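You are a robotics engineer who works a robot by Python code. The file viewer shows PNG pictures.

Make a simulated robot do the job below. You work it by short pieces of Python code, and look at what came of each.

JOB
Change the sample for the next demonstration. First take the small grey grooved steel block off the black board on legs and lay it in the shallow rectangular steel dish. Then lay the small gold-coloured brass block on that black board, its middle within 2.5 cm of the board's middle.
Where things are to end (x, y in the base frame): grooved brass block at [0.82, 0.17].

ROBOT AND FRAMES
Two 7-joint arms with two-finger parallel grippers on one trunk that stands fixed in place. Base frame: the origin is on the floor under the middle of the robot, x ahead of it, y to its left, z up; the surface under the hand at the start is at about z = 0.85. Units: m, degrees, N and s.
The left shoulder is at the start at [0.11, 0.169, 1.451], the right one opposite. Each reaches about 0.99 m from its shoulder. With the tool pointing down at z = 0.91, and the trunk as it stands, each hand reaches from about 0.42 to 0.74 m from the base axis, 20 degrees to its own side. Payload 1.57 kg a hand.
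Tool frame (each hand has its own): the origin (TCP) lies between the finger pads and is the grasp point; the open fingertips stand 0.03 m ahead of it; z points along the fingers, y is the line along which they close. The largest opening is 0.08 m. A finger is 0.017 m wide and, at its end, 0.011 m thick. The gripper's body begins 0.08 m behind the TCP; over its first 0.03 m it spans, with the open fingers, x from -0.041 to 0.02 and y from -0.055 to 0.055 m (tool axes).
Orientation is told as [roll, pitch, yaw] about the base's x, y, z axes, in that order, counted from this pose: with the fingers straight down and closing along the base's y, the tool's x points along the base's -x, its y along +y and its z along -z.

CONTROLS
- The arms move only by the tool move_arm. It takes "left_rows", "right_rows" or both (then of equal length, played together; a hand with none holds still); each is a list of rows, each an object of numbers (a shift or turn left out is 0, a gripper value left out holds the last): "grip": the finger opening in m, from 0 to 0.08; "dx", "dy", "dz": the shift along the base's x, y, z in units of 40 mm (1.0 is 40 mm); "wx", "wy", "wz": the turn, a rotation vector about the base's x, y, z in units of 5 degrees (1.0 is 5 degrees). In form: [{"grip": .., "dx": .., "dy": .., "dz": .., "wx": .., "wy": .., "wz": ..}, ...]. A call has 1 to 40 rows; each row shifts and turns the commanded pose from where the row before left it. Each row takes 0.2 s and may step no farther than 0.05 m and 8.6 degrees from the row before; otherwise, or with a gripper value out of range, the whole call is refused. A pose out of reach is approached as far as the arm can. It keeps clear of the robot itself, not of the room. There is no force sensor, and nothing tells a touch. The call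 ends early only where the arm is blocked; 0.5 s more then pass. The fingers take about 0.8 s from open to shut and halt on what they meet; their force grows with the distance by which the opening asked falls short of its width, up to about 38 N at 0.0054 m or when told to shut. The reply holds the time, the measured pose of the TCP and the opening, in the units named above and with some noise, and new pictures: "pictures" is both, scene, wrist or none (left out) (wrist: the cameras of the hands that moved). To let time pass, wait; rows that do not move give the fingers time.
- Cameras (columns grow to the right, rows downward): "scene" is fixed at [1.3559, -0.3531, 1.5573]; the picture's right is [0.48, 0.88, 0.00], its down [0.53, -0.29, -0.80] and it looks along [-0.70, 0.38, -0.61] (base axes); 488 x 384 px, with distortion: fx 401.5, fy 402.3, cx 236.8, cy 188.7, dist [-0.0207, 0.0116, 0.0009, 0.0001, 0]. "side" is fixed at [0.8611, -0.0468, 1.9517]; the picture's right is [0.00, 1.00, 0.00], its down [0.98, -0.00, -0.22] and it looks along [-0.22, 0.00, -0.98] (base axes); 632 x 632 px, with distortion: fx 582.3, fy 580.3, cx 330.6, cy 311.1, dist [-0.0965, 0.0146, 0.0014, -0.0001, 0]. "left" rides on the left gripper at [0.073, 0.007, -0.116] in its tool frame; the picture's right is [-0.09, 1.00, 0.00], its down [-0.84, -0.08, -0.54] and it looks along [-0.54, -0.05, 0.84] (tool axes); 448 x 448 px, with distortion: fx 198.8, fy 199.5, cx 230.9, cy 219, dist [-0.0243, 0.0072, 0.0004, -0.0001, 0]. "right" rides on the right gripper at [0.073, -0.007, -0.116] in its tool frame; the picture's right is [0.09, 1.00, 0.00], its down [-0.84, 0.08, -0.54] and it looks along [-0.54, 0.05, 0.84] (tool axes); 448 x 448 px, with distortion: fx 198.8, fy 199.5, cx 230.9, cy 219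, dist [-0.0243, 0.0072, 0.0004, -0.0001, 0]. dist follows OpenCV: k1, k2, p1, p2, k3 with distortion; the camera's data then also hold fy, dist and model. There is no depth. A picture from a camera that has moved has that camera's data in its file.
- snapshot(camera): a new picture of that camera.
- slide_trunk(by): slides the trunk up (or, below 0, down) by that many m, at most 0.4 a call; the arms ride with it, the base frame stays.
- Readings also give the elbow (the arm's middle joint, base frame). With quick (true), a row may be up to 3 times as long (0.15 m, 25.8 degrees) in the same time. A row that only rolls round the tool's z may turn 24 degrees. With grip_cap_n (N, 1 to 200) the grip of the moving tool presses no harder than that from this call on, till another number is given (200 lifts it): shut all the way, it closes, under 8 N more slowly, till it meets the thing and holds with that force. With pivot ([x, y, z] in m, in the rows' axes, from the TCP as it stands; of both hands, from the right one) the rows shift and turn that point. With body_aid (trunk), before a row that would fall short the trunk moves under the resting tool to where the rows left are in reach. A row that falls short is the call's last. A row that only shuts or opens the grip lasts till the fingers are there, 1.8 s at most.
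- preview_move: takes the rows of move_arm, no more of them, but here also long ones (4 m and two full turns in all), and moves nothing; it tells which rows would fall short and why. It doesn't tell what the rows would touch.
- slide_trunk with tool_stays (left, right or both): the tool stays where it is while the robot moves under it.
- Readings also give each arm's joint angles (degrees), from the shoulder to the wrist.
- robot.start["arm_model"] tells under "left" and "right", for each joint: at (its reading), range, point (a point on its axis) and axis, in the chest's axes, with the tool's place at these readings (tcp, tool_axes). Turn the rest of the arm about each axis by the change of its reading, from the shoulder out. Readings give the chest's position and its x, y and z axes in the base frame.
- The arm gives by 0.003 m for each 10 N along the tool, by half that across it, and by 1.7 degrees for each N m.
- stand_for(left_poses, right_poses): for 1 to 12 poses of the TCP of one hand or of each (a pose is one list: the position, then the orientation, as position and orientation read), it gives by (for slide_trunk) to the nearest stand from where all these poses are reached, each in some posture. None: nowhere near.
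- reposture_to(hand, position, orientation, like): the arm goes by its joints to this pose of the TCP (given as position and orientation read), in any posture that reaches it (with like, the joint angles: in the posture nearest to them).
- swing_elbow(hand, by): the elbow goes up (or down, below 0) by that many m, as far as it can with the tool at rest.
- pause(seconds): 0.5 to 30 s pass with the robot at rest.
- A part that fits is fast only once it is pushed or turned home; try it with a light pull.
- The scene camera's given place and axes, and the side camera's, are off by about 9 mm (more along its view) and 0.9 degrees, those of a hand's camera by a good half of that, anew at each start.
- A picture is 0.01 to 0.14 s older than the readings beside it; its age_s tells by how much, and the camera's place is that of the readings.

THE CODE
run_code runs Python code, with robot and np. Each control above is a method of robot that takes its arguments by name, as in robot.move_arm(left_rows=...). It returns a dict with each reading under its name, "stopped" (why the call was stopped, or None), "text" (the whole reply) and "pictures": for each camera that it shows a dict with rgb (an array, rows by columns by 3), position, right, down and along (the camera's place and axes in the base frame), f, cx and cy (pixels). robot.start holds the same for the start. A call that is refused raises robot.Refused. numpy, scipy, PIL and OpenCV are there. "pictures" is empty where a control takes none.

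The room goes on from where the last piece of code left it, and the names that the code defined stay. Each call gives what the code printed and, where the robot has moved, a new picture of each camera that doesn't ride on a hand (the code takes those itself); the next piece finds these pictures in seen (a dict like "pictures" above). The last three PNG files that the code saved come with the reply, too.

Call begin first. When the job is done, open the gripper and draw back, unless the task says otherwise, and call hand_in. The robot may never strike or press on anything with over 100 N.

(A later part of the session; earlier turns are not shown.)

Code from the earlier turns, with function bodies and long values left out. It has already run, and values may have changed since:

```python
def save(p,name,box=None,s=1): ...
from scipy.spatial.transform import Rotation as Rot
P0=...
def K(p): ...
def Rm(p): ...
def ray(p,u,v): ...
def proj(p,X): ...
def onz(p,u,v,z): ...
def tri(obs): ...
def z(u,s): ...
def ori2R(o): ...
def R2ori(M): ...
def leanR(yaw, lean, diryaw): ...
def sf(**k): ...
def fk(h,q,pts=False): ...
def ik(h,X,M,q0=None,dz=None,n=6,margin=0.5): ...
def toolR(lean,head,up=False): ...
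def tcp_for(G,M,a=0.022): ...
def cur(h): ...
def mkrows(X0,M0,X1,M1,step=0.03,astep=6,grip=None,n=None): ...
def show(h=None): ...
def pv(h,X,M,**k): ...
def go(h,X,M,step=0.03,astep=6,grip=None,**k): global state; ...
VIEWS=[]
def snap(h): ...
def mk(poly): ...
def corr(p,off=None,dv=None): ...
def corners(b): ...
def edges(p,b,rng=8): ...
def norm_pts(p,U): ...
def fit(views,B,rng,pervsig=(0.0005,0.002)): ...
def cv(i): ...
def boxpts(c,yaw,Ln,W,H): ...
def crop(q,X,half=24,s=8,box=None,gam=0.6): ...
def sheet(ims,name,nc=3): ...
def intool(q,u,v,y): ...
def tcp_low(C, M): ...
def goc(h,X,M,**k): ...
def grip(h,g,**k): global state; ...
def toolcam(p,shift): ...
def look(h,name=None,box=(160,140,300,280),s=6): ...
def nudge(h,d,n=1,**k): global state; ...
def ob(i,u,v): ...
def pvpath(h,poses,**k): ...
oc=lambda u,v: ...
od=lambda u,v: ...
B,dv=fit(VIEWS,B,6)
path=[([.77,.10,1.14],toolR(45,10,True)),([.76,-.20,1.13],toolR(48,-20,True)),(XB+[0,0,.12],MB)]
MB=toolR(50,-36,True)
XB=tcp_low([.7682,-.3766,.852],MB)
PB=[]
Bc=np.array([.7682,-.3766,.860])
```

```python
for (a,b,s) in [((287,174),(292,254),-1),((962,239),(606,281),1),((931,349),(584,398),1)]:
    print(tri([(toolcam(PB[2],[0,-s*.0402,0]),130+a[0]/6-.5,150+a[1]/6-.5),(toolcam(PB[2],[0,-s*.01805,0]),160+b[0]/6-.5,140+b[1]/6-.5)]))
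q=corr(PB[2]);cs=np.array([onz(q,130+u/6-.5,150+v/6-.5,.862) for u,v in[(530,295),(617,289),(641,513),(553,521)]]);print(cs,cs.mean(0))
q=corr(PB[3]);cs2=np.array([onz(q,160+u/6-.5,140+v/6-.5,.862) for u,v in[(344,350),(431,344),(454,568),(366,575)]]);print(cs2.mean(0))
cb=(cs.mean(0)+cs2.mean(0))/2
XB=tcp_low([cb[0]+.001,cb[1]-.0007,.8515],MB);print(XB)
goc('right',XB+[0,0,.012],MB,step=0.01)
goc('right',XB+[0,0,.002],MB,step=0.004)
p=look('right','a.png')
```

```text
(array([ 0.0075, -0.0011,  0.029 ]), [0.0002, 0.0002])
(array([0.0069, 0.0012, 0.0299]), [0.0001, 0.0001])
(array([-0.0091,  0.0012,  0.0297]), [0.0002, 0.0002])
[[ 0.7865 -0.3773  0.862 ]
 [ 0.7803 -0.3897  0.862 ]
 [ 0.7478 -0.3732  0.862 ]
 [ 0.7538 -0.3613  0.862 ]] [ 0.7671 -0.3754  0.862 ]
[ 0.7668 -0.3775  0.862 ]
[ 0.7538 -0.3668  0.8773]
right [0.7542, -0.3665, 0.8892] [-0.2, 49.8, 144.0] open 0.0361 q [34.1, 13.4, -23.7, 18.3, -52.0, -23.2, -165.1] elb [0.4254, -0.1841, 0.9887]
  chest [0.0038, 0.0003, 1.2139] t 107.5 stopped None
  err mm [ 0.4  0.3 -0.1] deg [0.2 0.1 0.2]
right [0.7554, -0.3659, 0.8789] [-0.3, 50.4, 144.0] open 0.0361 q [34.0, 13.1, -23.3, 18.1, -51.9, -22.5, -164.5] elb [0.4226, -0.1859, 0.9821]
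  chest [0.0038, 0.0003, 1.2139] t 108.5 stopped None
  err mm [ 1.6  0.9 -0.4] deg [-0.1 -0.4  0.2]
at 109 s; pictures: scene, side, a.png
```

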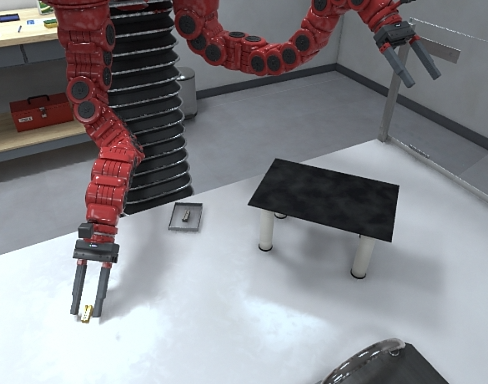

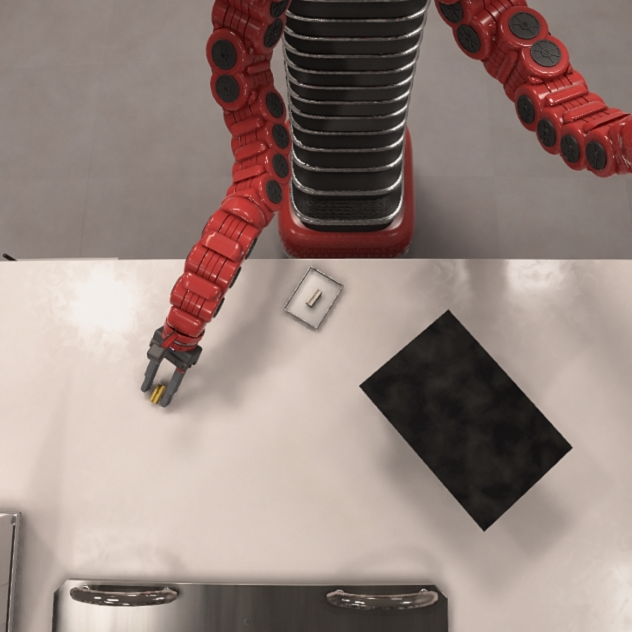

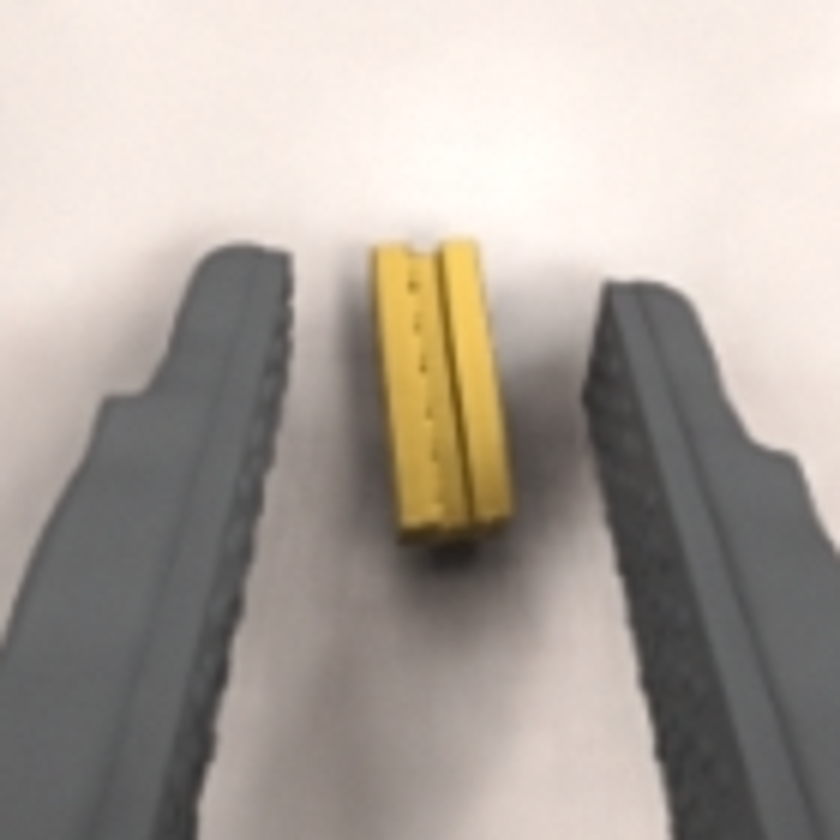

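```python
nudge('right',[-.0005,-.0005,-.0016],2)
state=robot.move_arm(right_rows=[{'grip':g} for g in (0.030,0.026,0.022,0.019,0.016,0.013,0.010)],grip_cap_n=18);show('right')
grip('right',0.0)
GB=cur('right')
p=look('right','a.png');pg=p
```

```text
right [0.7545, -0.3669, 0.8777] [-0.3, 50.4, 144.0] open 0.0361 q [34.1, 13.0, -23.3, 18.2, -51.8, -22.4, -164.6] elb [0.4233, -0.1819, 0.9802]
  chest [0.0038, 0.0003, 1.2139] t 109.2 stopped None
right [0.755, -0.3664, 0.8775] [0.2, 50.2, 144.3] open 0.0128 q [33.9, 13.1, -23.1, 18.0, -51.9, -22.5, -164.3] elb [0.4238, -0.1855, 0.9815]
  chest [0.0038, 0.0003, 1.2139] t 112.0 stopped None
right [0.755, -0.3666, 0.8775] [0.2, 50.2, 144.2] open 0.0128 q [34.0, 13.1, -23.1, 18.0, -51.8, -22.5, -164.3] elb [0.424, -0.1856, 0.9797]
  chest [0.0038, 0.0003, 1.2139] t 112.3 stopped None
at 112 s; pictures: scene, side, a.png
```

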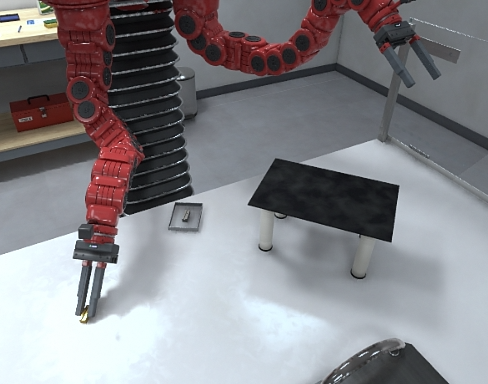

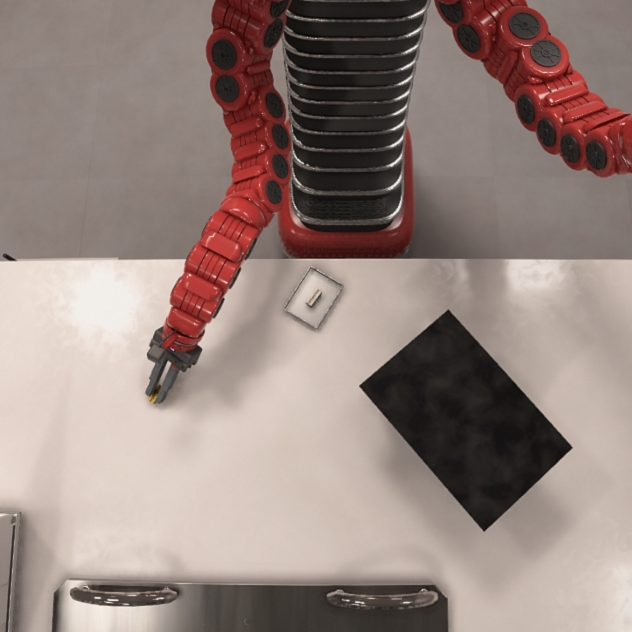

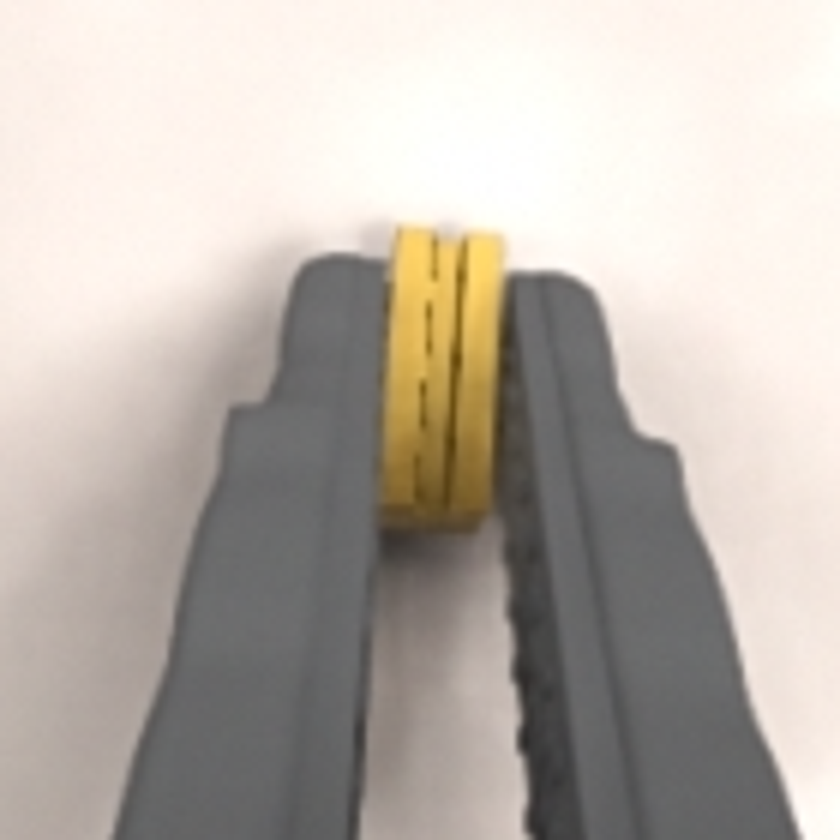

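```python
q=corr(pg);cs=np.array([onz(q,160+u/6-.5,140+v/6-.5,.862) for u,v in[(397,225),(505,234),(494,514),(381,503)]])
blk=cs.mean(0);blk[2]=.850
BT=GB[1].T@(blk-GB[0]);print(blk,BT)
X,M=cur('right')
goc('right',X+[0,0,.02],M,step=0.005)
goc('right',X+[0,0.02,.14],M,step=0.02)
p=look('right','a.png')
MP=Rot.from_euler('z',48,degrees=True).as_matrix()@GB[1]
XP=np.array([.8185,.1682,1.0022])-MP@BT;print(XP,R2ori(MP))
def yawed(a): return Rot.from_euler('z',a,degrees=True).as_matrix()@GB[1]
path=[([.77,-.24,1.12],yawed(6)),([.78,-.04,1.13],yawed(26)),(XP+[-.005,-.003,.08],MP)]
print(pvpath('right',path+[(XP,MP)],step=0.02))
```

```text
[ 0.768 -0.378  0.85 ] [-0.0101  0.0015  0.0308]
right [0.7545, -0.3671, 0.8959] [0.1, 50.2, 144.3] open 0.0128 q [33.4, 13.6, -23.5, 18.6, -52.1, -23.6, -165.9] elb [0.4267, -0.1844, 0.9899]
  chest [0.0038, 0.0003, 1.2139] t 113.7 stopped None
  err mm [-0.5 -0.5 -1.6] deg [ 0.1 -0.   0.2]
right [0.7558, -0.3467, 1.0181] [0.1, 50.2, 144.3] open 0.0128 q [33.2, 17.8, -28.3, 19.7, -58.6, -29.1, -168.7] elb [0.4485, -0.1697, 1.0697]
  chest [0.004, 0.0002, 1.2139] t 115.7 stopped None
  err mm [ 0.8 -0.1  0.6] deg [ 0.1 -0.   0.2]
[0.8014 0.1662 1.0297] [   0.2   50.2 -167.8]
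(35, 'every row is in reach')
at 116 s; pictures: scene, side, a.png
```

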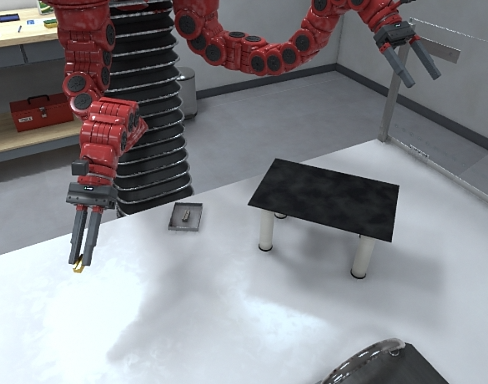

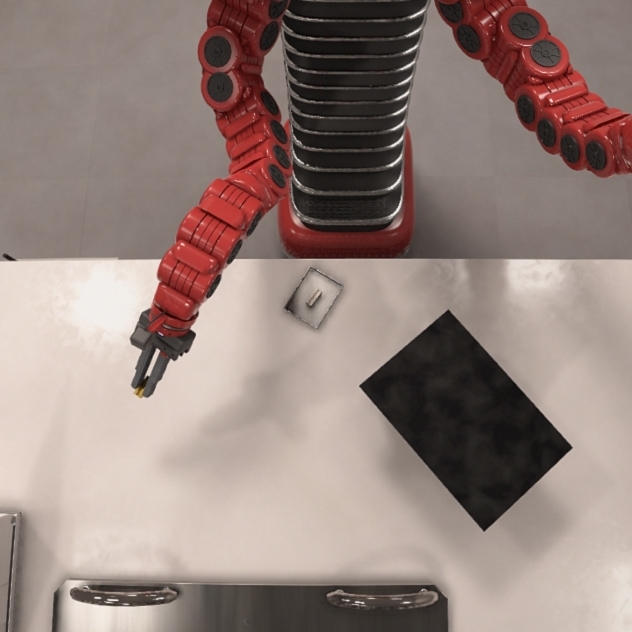

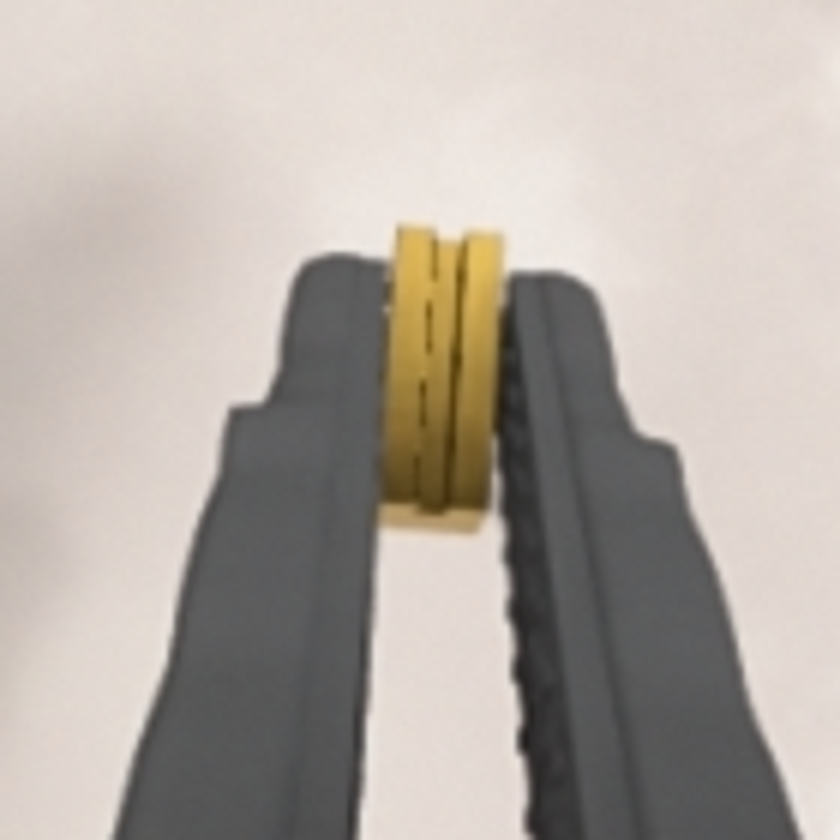

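```python
for X,M in path:
    if not goc('right',X,M,step=0.02): break
else:
    goc('right',XP+[0,0,.03],MP,step=0.012)
    p=look('right','a.png')
```

```text
right [0.7678, -0.2399, 1.1199] [0.2, 50.5, 149.9] open 0.0128 q [28.3, 23.6, -30.6, 17.7, -58.3, -33.5, -162.1] elb [0.4566, -0.129, 1.1479]
  chest [0.0041, 0.0004, 1.2138] t 118.0 stopped None
  err mm [-2.2  0.1 -0.1] deg [-0.1 -0.3 -0.3]
right [0.782, -0.0395, 1.128] [-0.3, 49.9, 170.2] open 0.0128 q [18.3, 26.1, -30.9, 15.0, -46.3, -32.9, -157.3] elb [0.4459, -0.0616, 1.1674]
  chest [0.0035, 0.0011, 1.2119] t 120.7 stopped None
  err mm [ 2.   0.5 -2. ] deg [0.4 0.2 0.4]
right [0.798, 0.1629, 1.1112] [0.3, 50.4, -168.1] open 0.0128 q [1.0, 33.4, -21.7, 4.9, -18.9, -24.5, -149.0] elb [0.4623, 0.0003, 1.2143]
  chest [0.0045, 0.0011, 1.208] t 123.6 stopped None
  err mm [ 1.6 -0.3  1.5] deg [-0.  -0.2 -0.4]
right [0.8002, 0.1656, 1.0577] [0.5, 50.2, -167.5] open 0.0128 q [3.5, 31.5, -23.6, 4.3, -23.4, -22.5, -146.8] elb [0.4624, 0.0026, 1.1772]
  chest [0.0044, 0.0012, 1.208] t 125.2 stopped None
  err mm [-1.2 -0.6 -2. ] deg [-0.2 -0.   0.1]
at 125 s; pictures: scene, side, a.png
```

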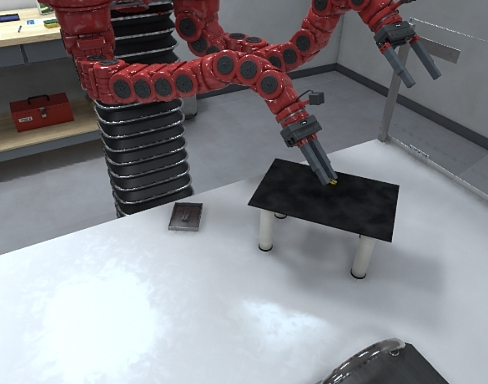

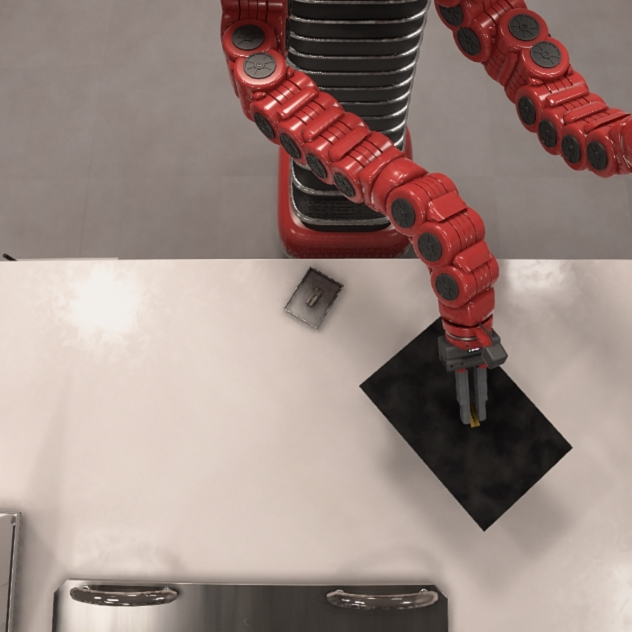

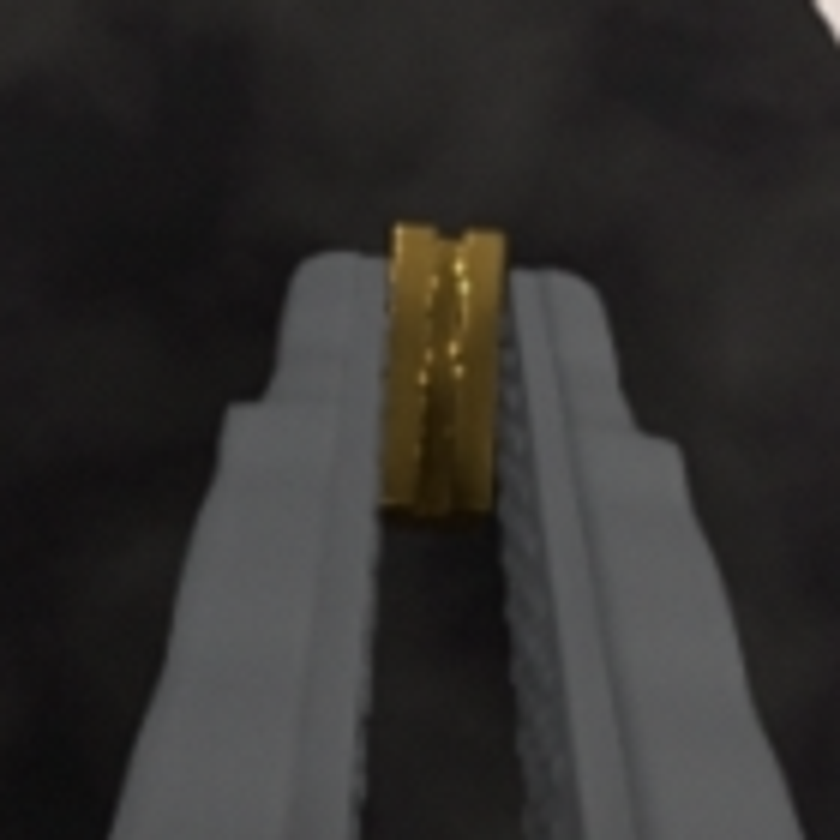

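```python
goc('right',XP+[0,0,.010],MP,step=0.006)
goc('right',XP+[0,0,.004],MP,step=0.003)
for i in range(5):
    z0=state['right_position'][2]
    nudge('right',[0,0,-.0012]);state=robot.pause(seconds=0.5)
    z1=state['right_position'][2];print('dz',round((z1-z0)*1000,1),z1)
    if z1<XP[2]+0.0015 and z0-z1<0.0005: break
    if z1<XP[2]-0.001: break
p=look('right','a.png')
```

```text
right [0.8009, 0.1672, 1.0422] [0.4, 50.2, -167.5] open 0.0128 q [3.9, 31.1, -24.0, 4.0, -24.9, -21.8, -145.8] elb [0.4622, -0.0015, 1.1716]
  chest [0.0045, 0.0012, 1.208] t 127.1 stopped None
  err mm [-0.5  1.   2.5] deg [-0.1 -0.   0.1]
right [0.8019, 0.1662, 1.0325] [0.4, 50.2, -167.5] open 0.0128 q [4.3, 30.8, -24.2, 3.9, -25.7, -21.4, -145.4] elb [0.4624, -0.0014, 1.165]
  chest [0.0045, 0.0012, 1.208] t 128.1 stopped None
  err mm [ 0.5  0.  -1.2] deg [-0.1 -0.   0.1]
right [0.8018, 0.1661, 1.0324] [0.4, 50.2, -167.5] open 0.0128 q [4.4, 30.8, -24.3, 3.9, -25.7, -21.4, -145.4] elb [0.4624, -0.0014, 1.165]
  chest [0.0045, 0.0012, 1.208] t 128.3 stopped None
dz 0.0 1.0325
right [0.8013, 0.1663, 1.0319] [0.4, 50.2, -167.5] open 0.0128 q [4.6, 30.6, -24.5, 3.9, -26.1, -21.4, -145.2] elb [0.4652, -0.0027, 1.1629]
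  chest [0.0045, 0.0012, 1.208] t 129.4 stopped None
dz -0.7 1.0318
right [0.8012, 0.1663, 1.0298] [0.4, 50.2, -167.5] open 0.0128 q [4.6, 30.6, -24.4, 3.8, -26.1, -21.3, -145.2] elb [0.4651, 0.0001, 1.1609]
  chest [0.0042, 0.0012, 1.208] t 131.0 stopped None
dz -2.0 1.0298
right [0.8012, 0.1661, 1.0298] [0.2, 50.3, -167.6] open 0.0128 q [4.7, 30.6, -24.4, 3.8, -26.1, -21.2, -145.2] elb [0.4651, 0.0001, 1.1609]
  chest [0.0043, 0.0016, 1.2071] t 131.9 stopped None
dz 0.0 1.0298
at 132 s; pictures: scene, side, a.png
```

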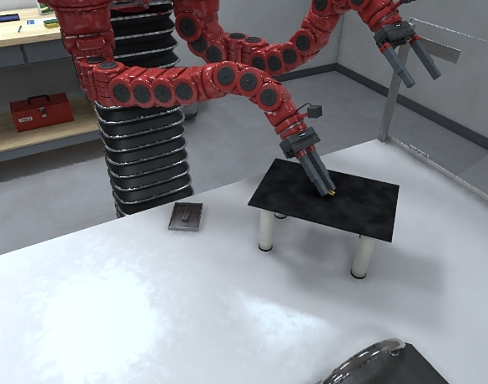

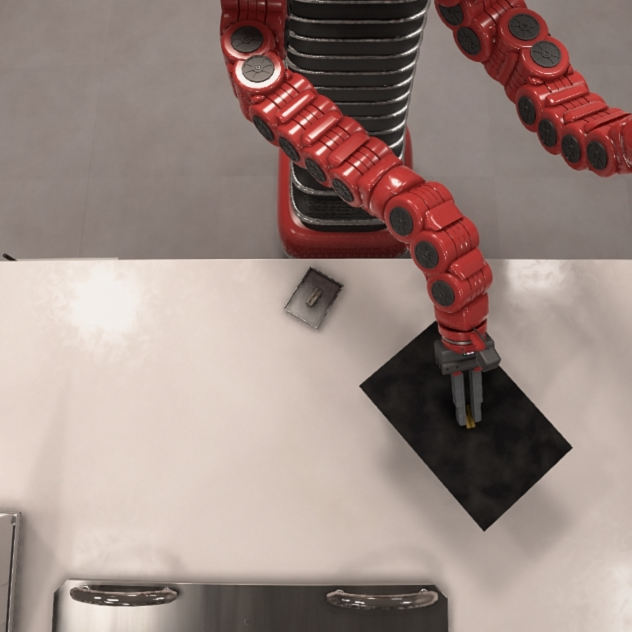

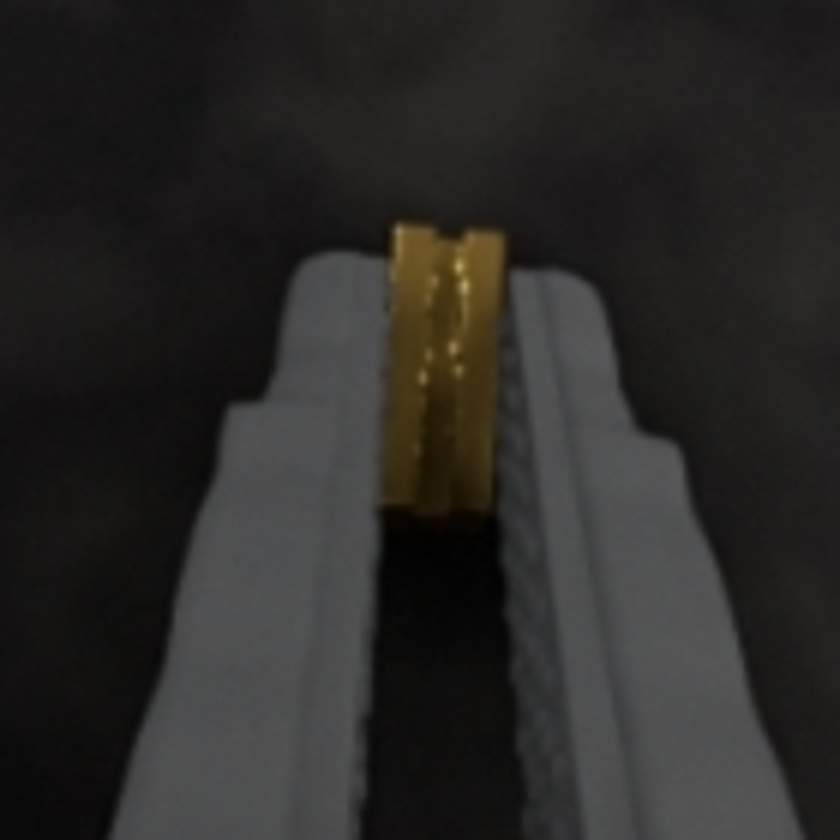

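```python
state=robot.move_arm(right_rows=[{'grip':g} for g in (0.017,0.021,0.025,0.030,0.034,0.034,0.034)]);show('right')
X,M=cur('right')
goc('right',X+[0,0,.03],M,step=0.008)
goc('right',[.77,.11,1.14],toolR(44,12,True),step=0.025,grip=0.08)
state=robot.pause(seconds=1)
pf=look('right','a.png',None,2)
```

```text
right [0.802, 0.1645, 1.0283] [0.1, 50.2, -167.6] open 0.0338 q [4.9, 30.5, -24.5, 3.9, -26.0, -21.2, -145.2] elb [0.4629, -0.0007, 1.1641]
  chest [0.0043, 0.0015, 1.2071] t 134.6 stopped None
right [0.8018, 0.1656, 1.0584] [0.0, 50.1, -167.8] open 0.0338 q [3.3, 32.4, -23.2, 3.8, -21.2, -22.3, -146.7] elb [0.4687, -0.0007, 1.1811]
  chest [0.0025, 0.0015, 1.1971] t 136.0 stopped None
  err mm [-0.2  1.1  0.1] deg [ 0.   0.1 -0.1]
right [0.7692, 0.1097, 1.1387] [0.2, 44.2, -167.7] open 0.0794 q [10.9, 33.8, -25.0, 8.6, -11.6, -30.6, -155.0] elb [0.4628, -0.042, 1.2284]
  chest [0.0027, 0.0014, 1.1971] t 137.5 stopped None
  err mm [-0.8 -0.3 -1.3] deg [-0.1 -0.2  0.2]
at 139 s; pictures: scene, side, a.png
```

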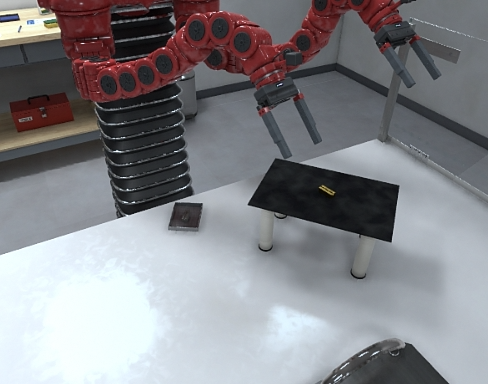

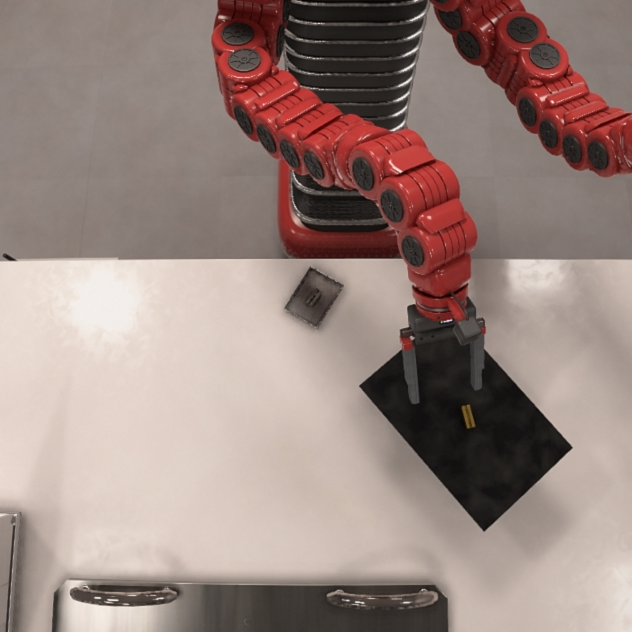

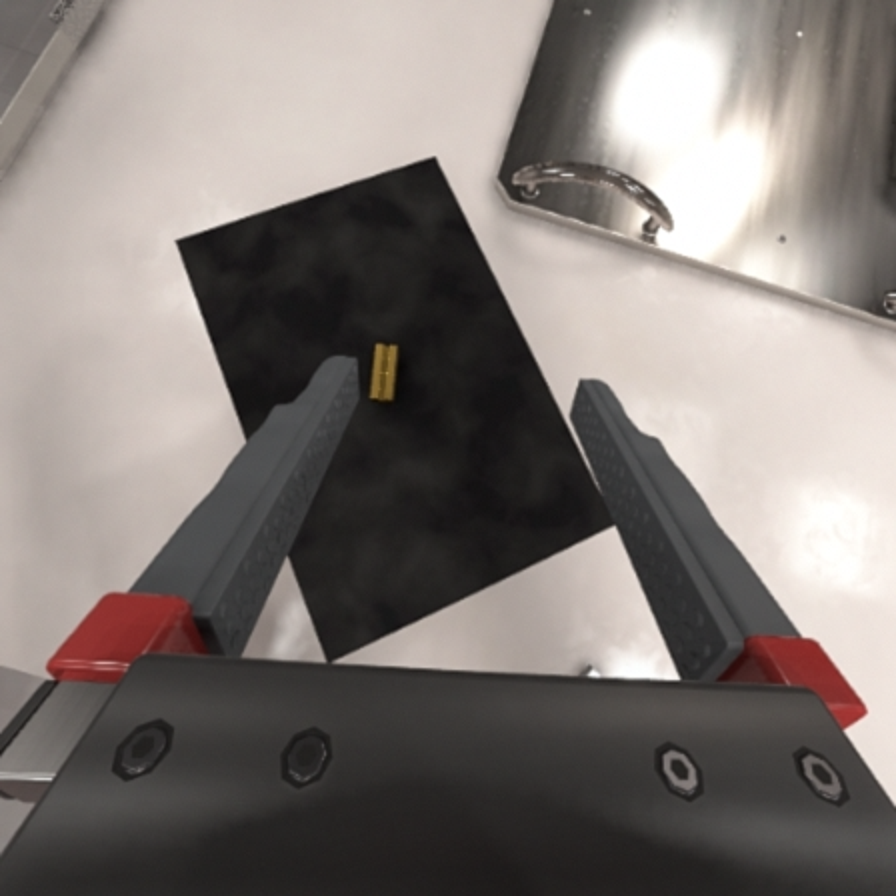

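```python
state=robot.slide_trunk(by=0.15);show()
goc('right',[.76,-.12,1.28],toolR(46,-12,True),step=0.035)
goc('right',[.73,-.33,1.28],toolR(48,-34,True),step=0.035)
state=robot.pause(seconds=2)
fs=robot.snapshot(camera='side')['pictures']['side'];fs['cam']='side'
fc=robot.snapshot(camera='scene')['pictures']['scene'];fc['cam']='scene'
def gold(p,near):
    im=p['rgb'].astype(float);u=proj(corr(p),near)[0];yy,xx=np.mgrid[:im.shape[0],:im.shape[1]]
    m=(im[...,0]-im[...,2]>35)&(im[...,1]-im[...,2]>20)&(np.hypot(xx-u[0],yy-u[1])<25)
    return corr(p),xx[m].mean(),yy[m].mean()
near=np.array([.818,.168,1.012])
G,e=tri([gold(p,near) for p in (fs,fc,pf)]);print('brass',G,e,'off middle mm',1000*np.linalg.norm(G[:2]-B[:2]))
for n,a,b in (('side',fs,P0['side']),('scene',fc,P0['scene'])):
    Ea,Eb=edges(a,B,5),edges(b,B,5);print(n,'board edge shift px',[np.round(np.abs(x-y).mean(),2) for x,y in zip(Ea,Eb) if x.shape==y.shape])
sheet([crop(corr(p),np.array([.582,-.081,.856]),half=40,s=6,gam=1) for p in (P0['side'],fs,P0['scene'],fc)],'a.png',2)
show()
```

```text
left [0.7712, 0.4208, 1.3759] [0.4, 55.6, -174.6] open 0.0801 q [37.1, 30.3, -5.9, 16.6, 17.3, -34.2, 172.4] elb [0.4467, 0.365, 1.3647]
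right [0.7705, 0.1097, 1.2893] [0.3, 43.9, -167.9] open 0.0794 q [10.7, 34.1, -24.9, 8.3, -11.0, -30.6, -154.8] elb [0.466, -0.0432, 1.3772]
  chest [0.0045, 0.0023, 1.3468] t 140.9 stopped None
right [0.7591, -0.1223, 1.2817] [0.2, 45.9, 168.2] open 0.0794 q [24.2, 25.8, -31.7, 18.1, -46.6, -36.6, -168.1] elb [0.4491, -0.1005, 1.3121]
  chest [0.0041, 0.0019, 1.3473] t 143.1 stopped None
  err mm [-0.9 -2.3  1.7] deg [-0.1  0.1  0.1]
right [0.7299, -0.3299, 1.281] [-0.4, 48.0, 145.6] open 0.0794 q [35.9, 24.3, -30.6, 20.0, -56.0, -36.4, -170.9] elb [0.4549, -0.1814, 1.3022]
  chest [0.0054, 0.0005, 1.3468] t 144.9 stopped None
  err mm [-0.1  0.1  1. ] deg [ 0.2 -0.2 -0.1]
brass [0.8175 0.1684 1.0135] [0.0004, 0.0003, 0.0005] off middle mm 1.3660710029023537
side board edge shift px [np.float64(0.01), np.float64(0.01), np.float64(0.01), np.float64(0.01)]
scene board edge shift px [np.float64(0.02), np.float64(0.0), np.float64(0.0)]
left [0.7724, 0.4204, 1.3775] [0.4, 55.8, -174.6] open 0.0801 q [37.2, 30.3, -5.9, 16.6, 17.3, -34.1, 172.5] elb [0.447, 0.366, 1.3647]
right [0.7294, -0.3278, 1.2798] [-0.3, 48.2, 145.6] open 0.0794 q [35.8, 24.3, -30.6, 20.0, -56.3, -36.4, -170.9] elb [0.4536, -0.1794, 1.3004]
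  chest [0.0055, 0.0007, 1.3468] t 146.9 stopped None
at 147 s; pictures: scene, side, a.png
```

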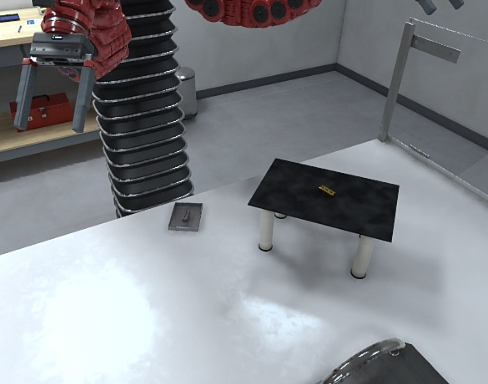

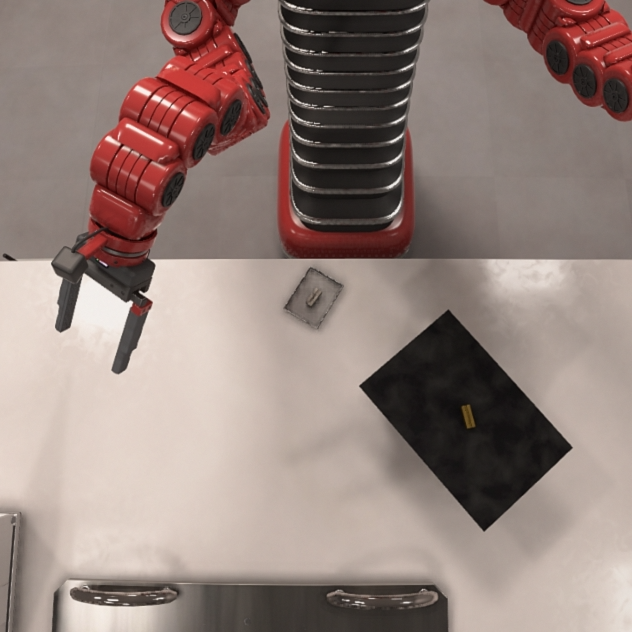

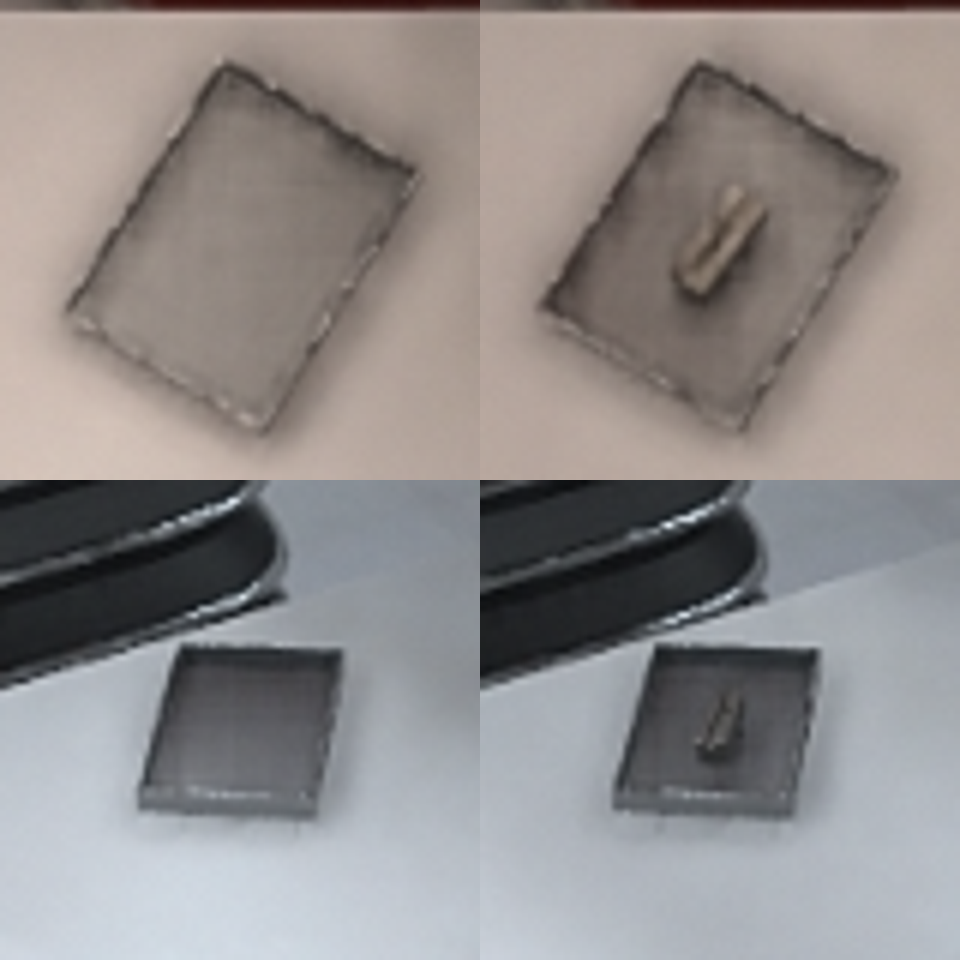

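Request:
hand_in()

```text
Handed in.
```

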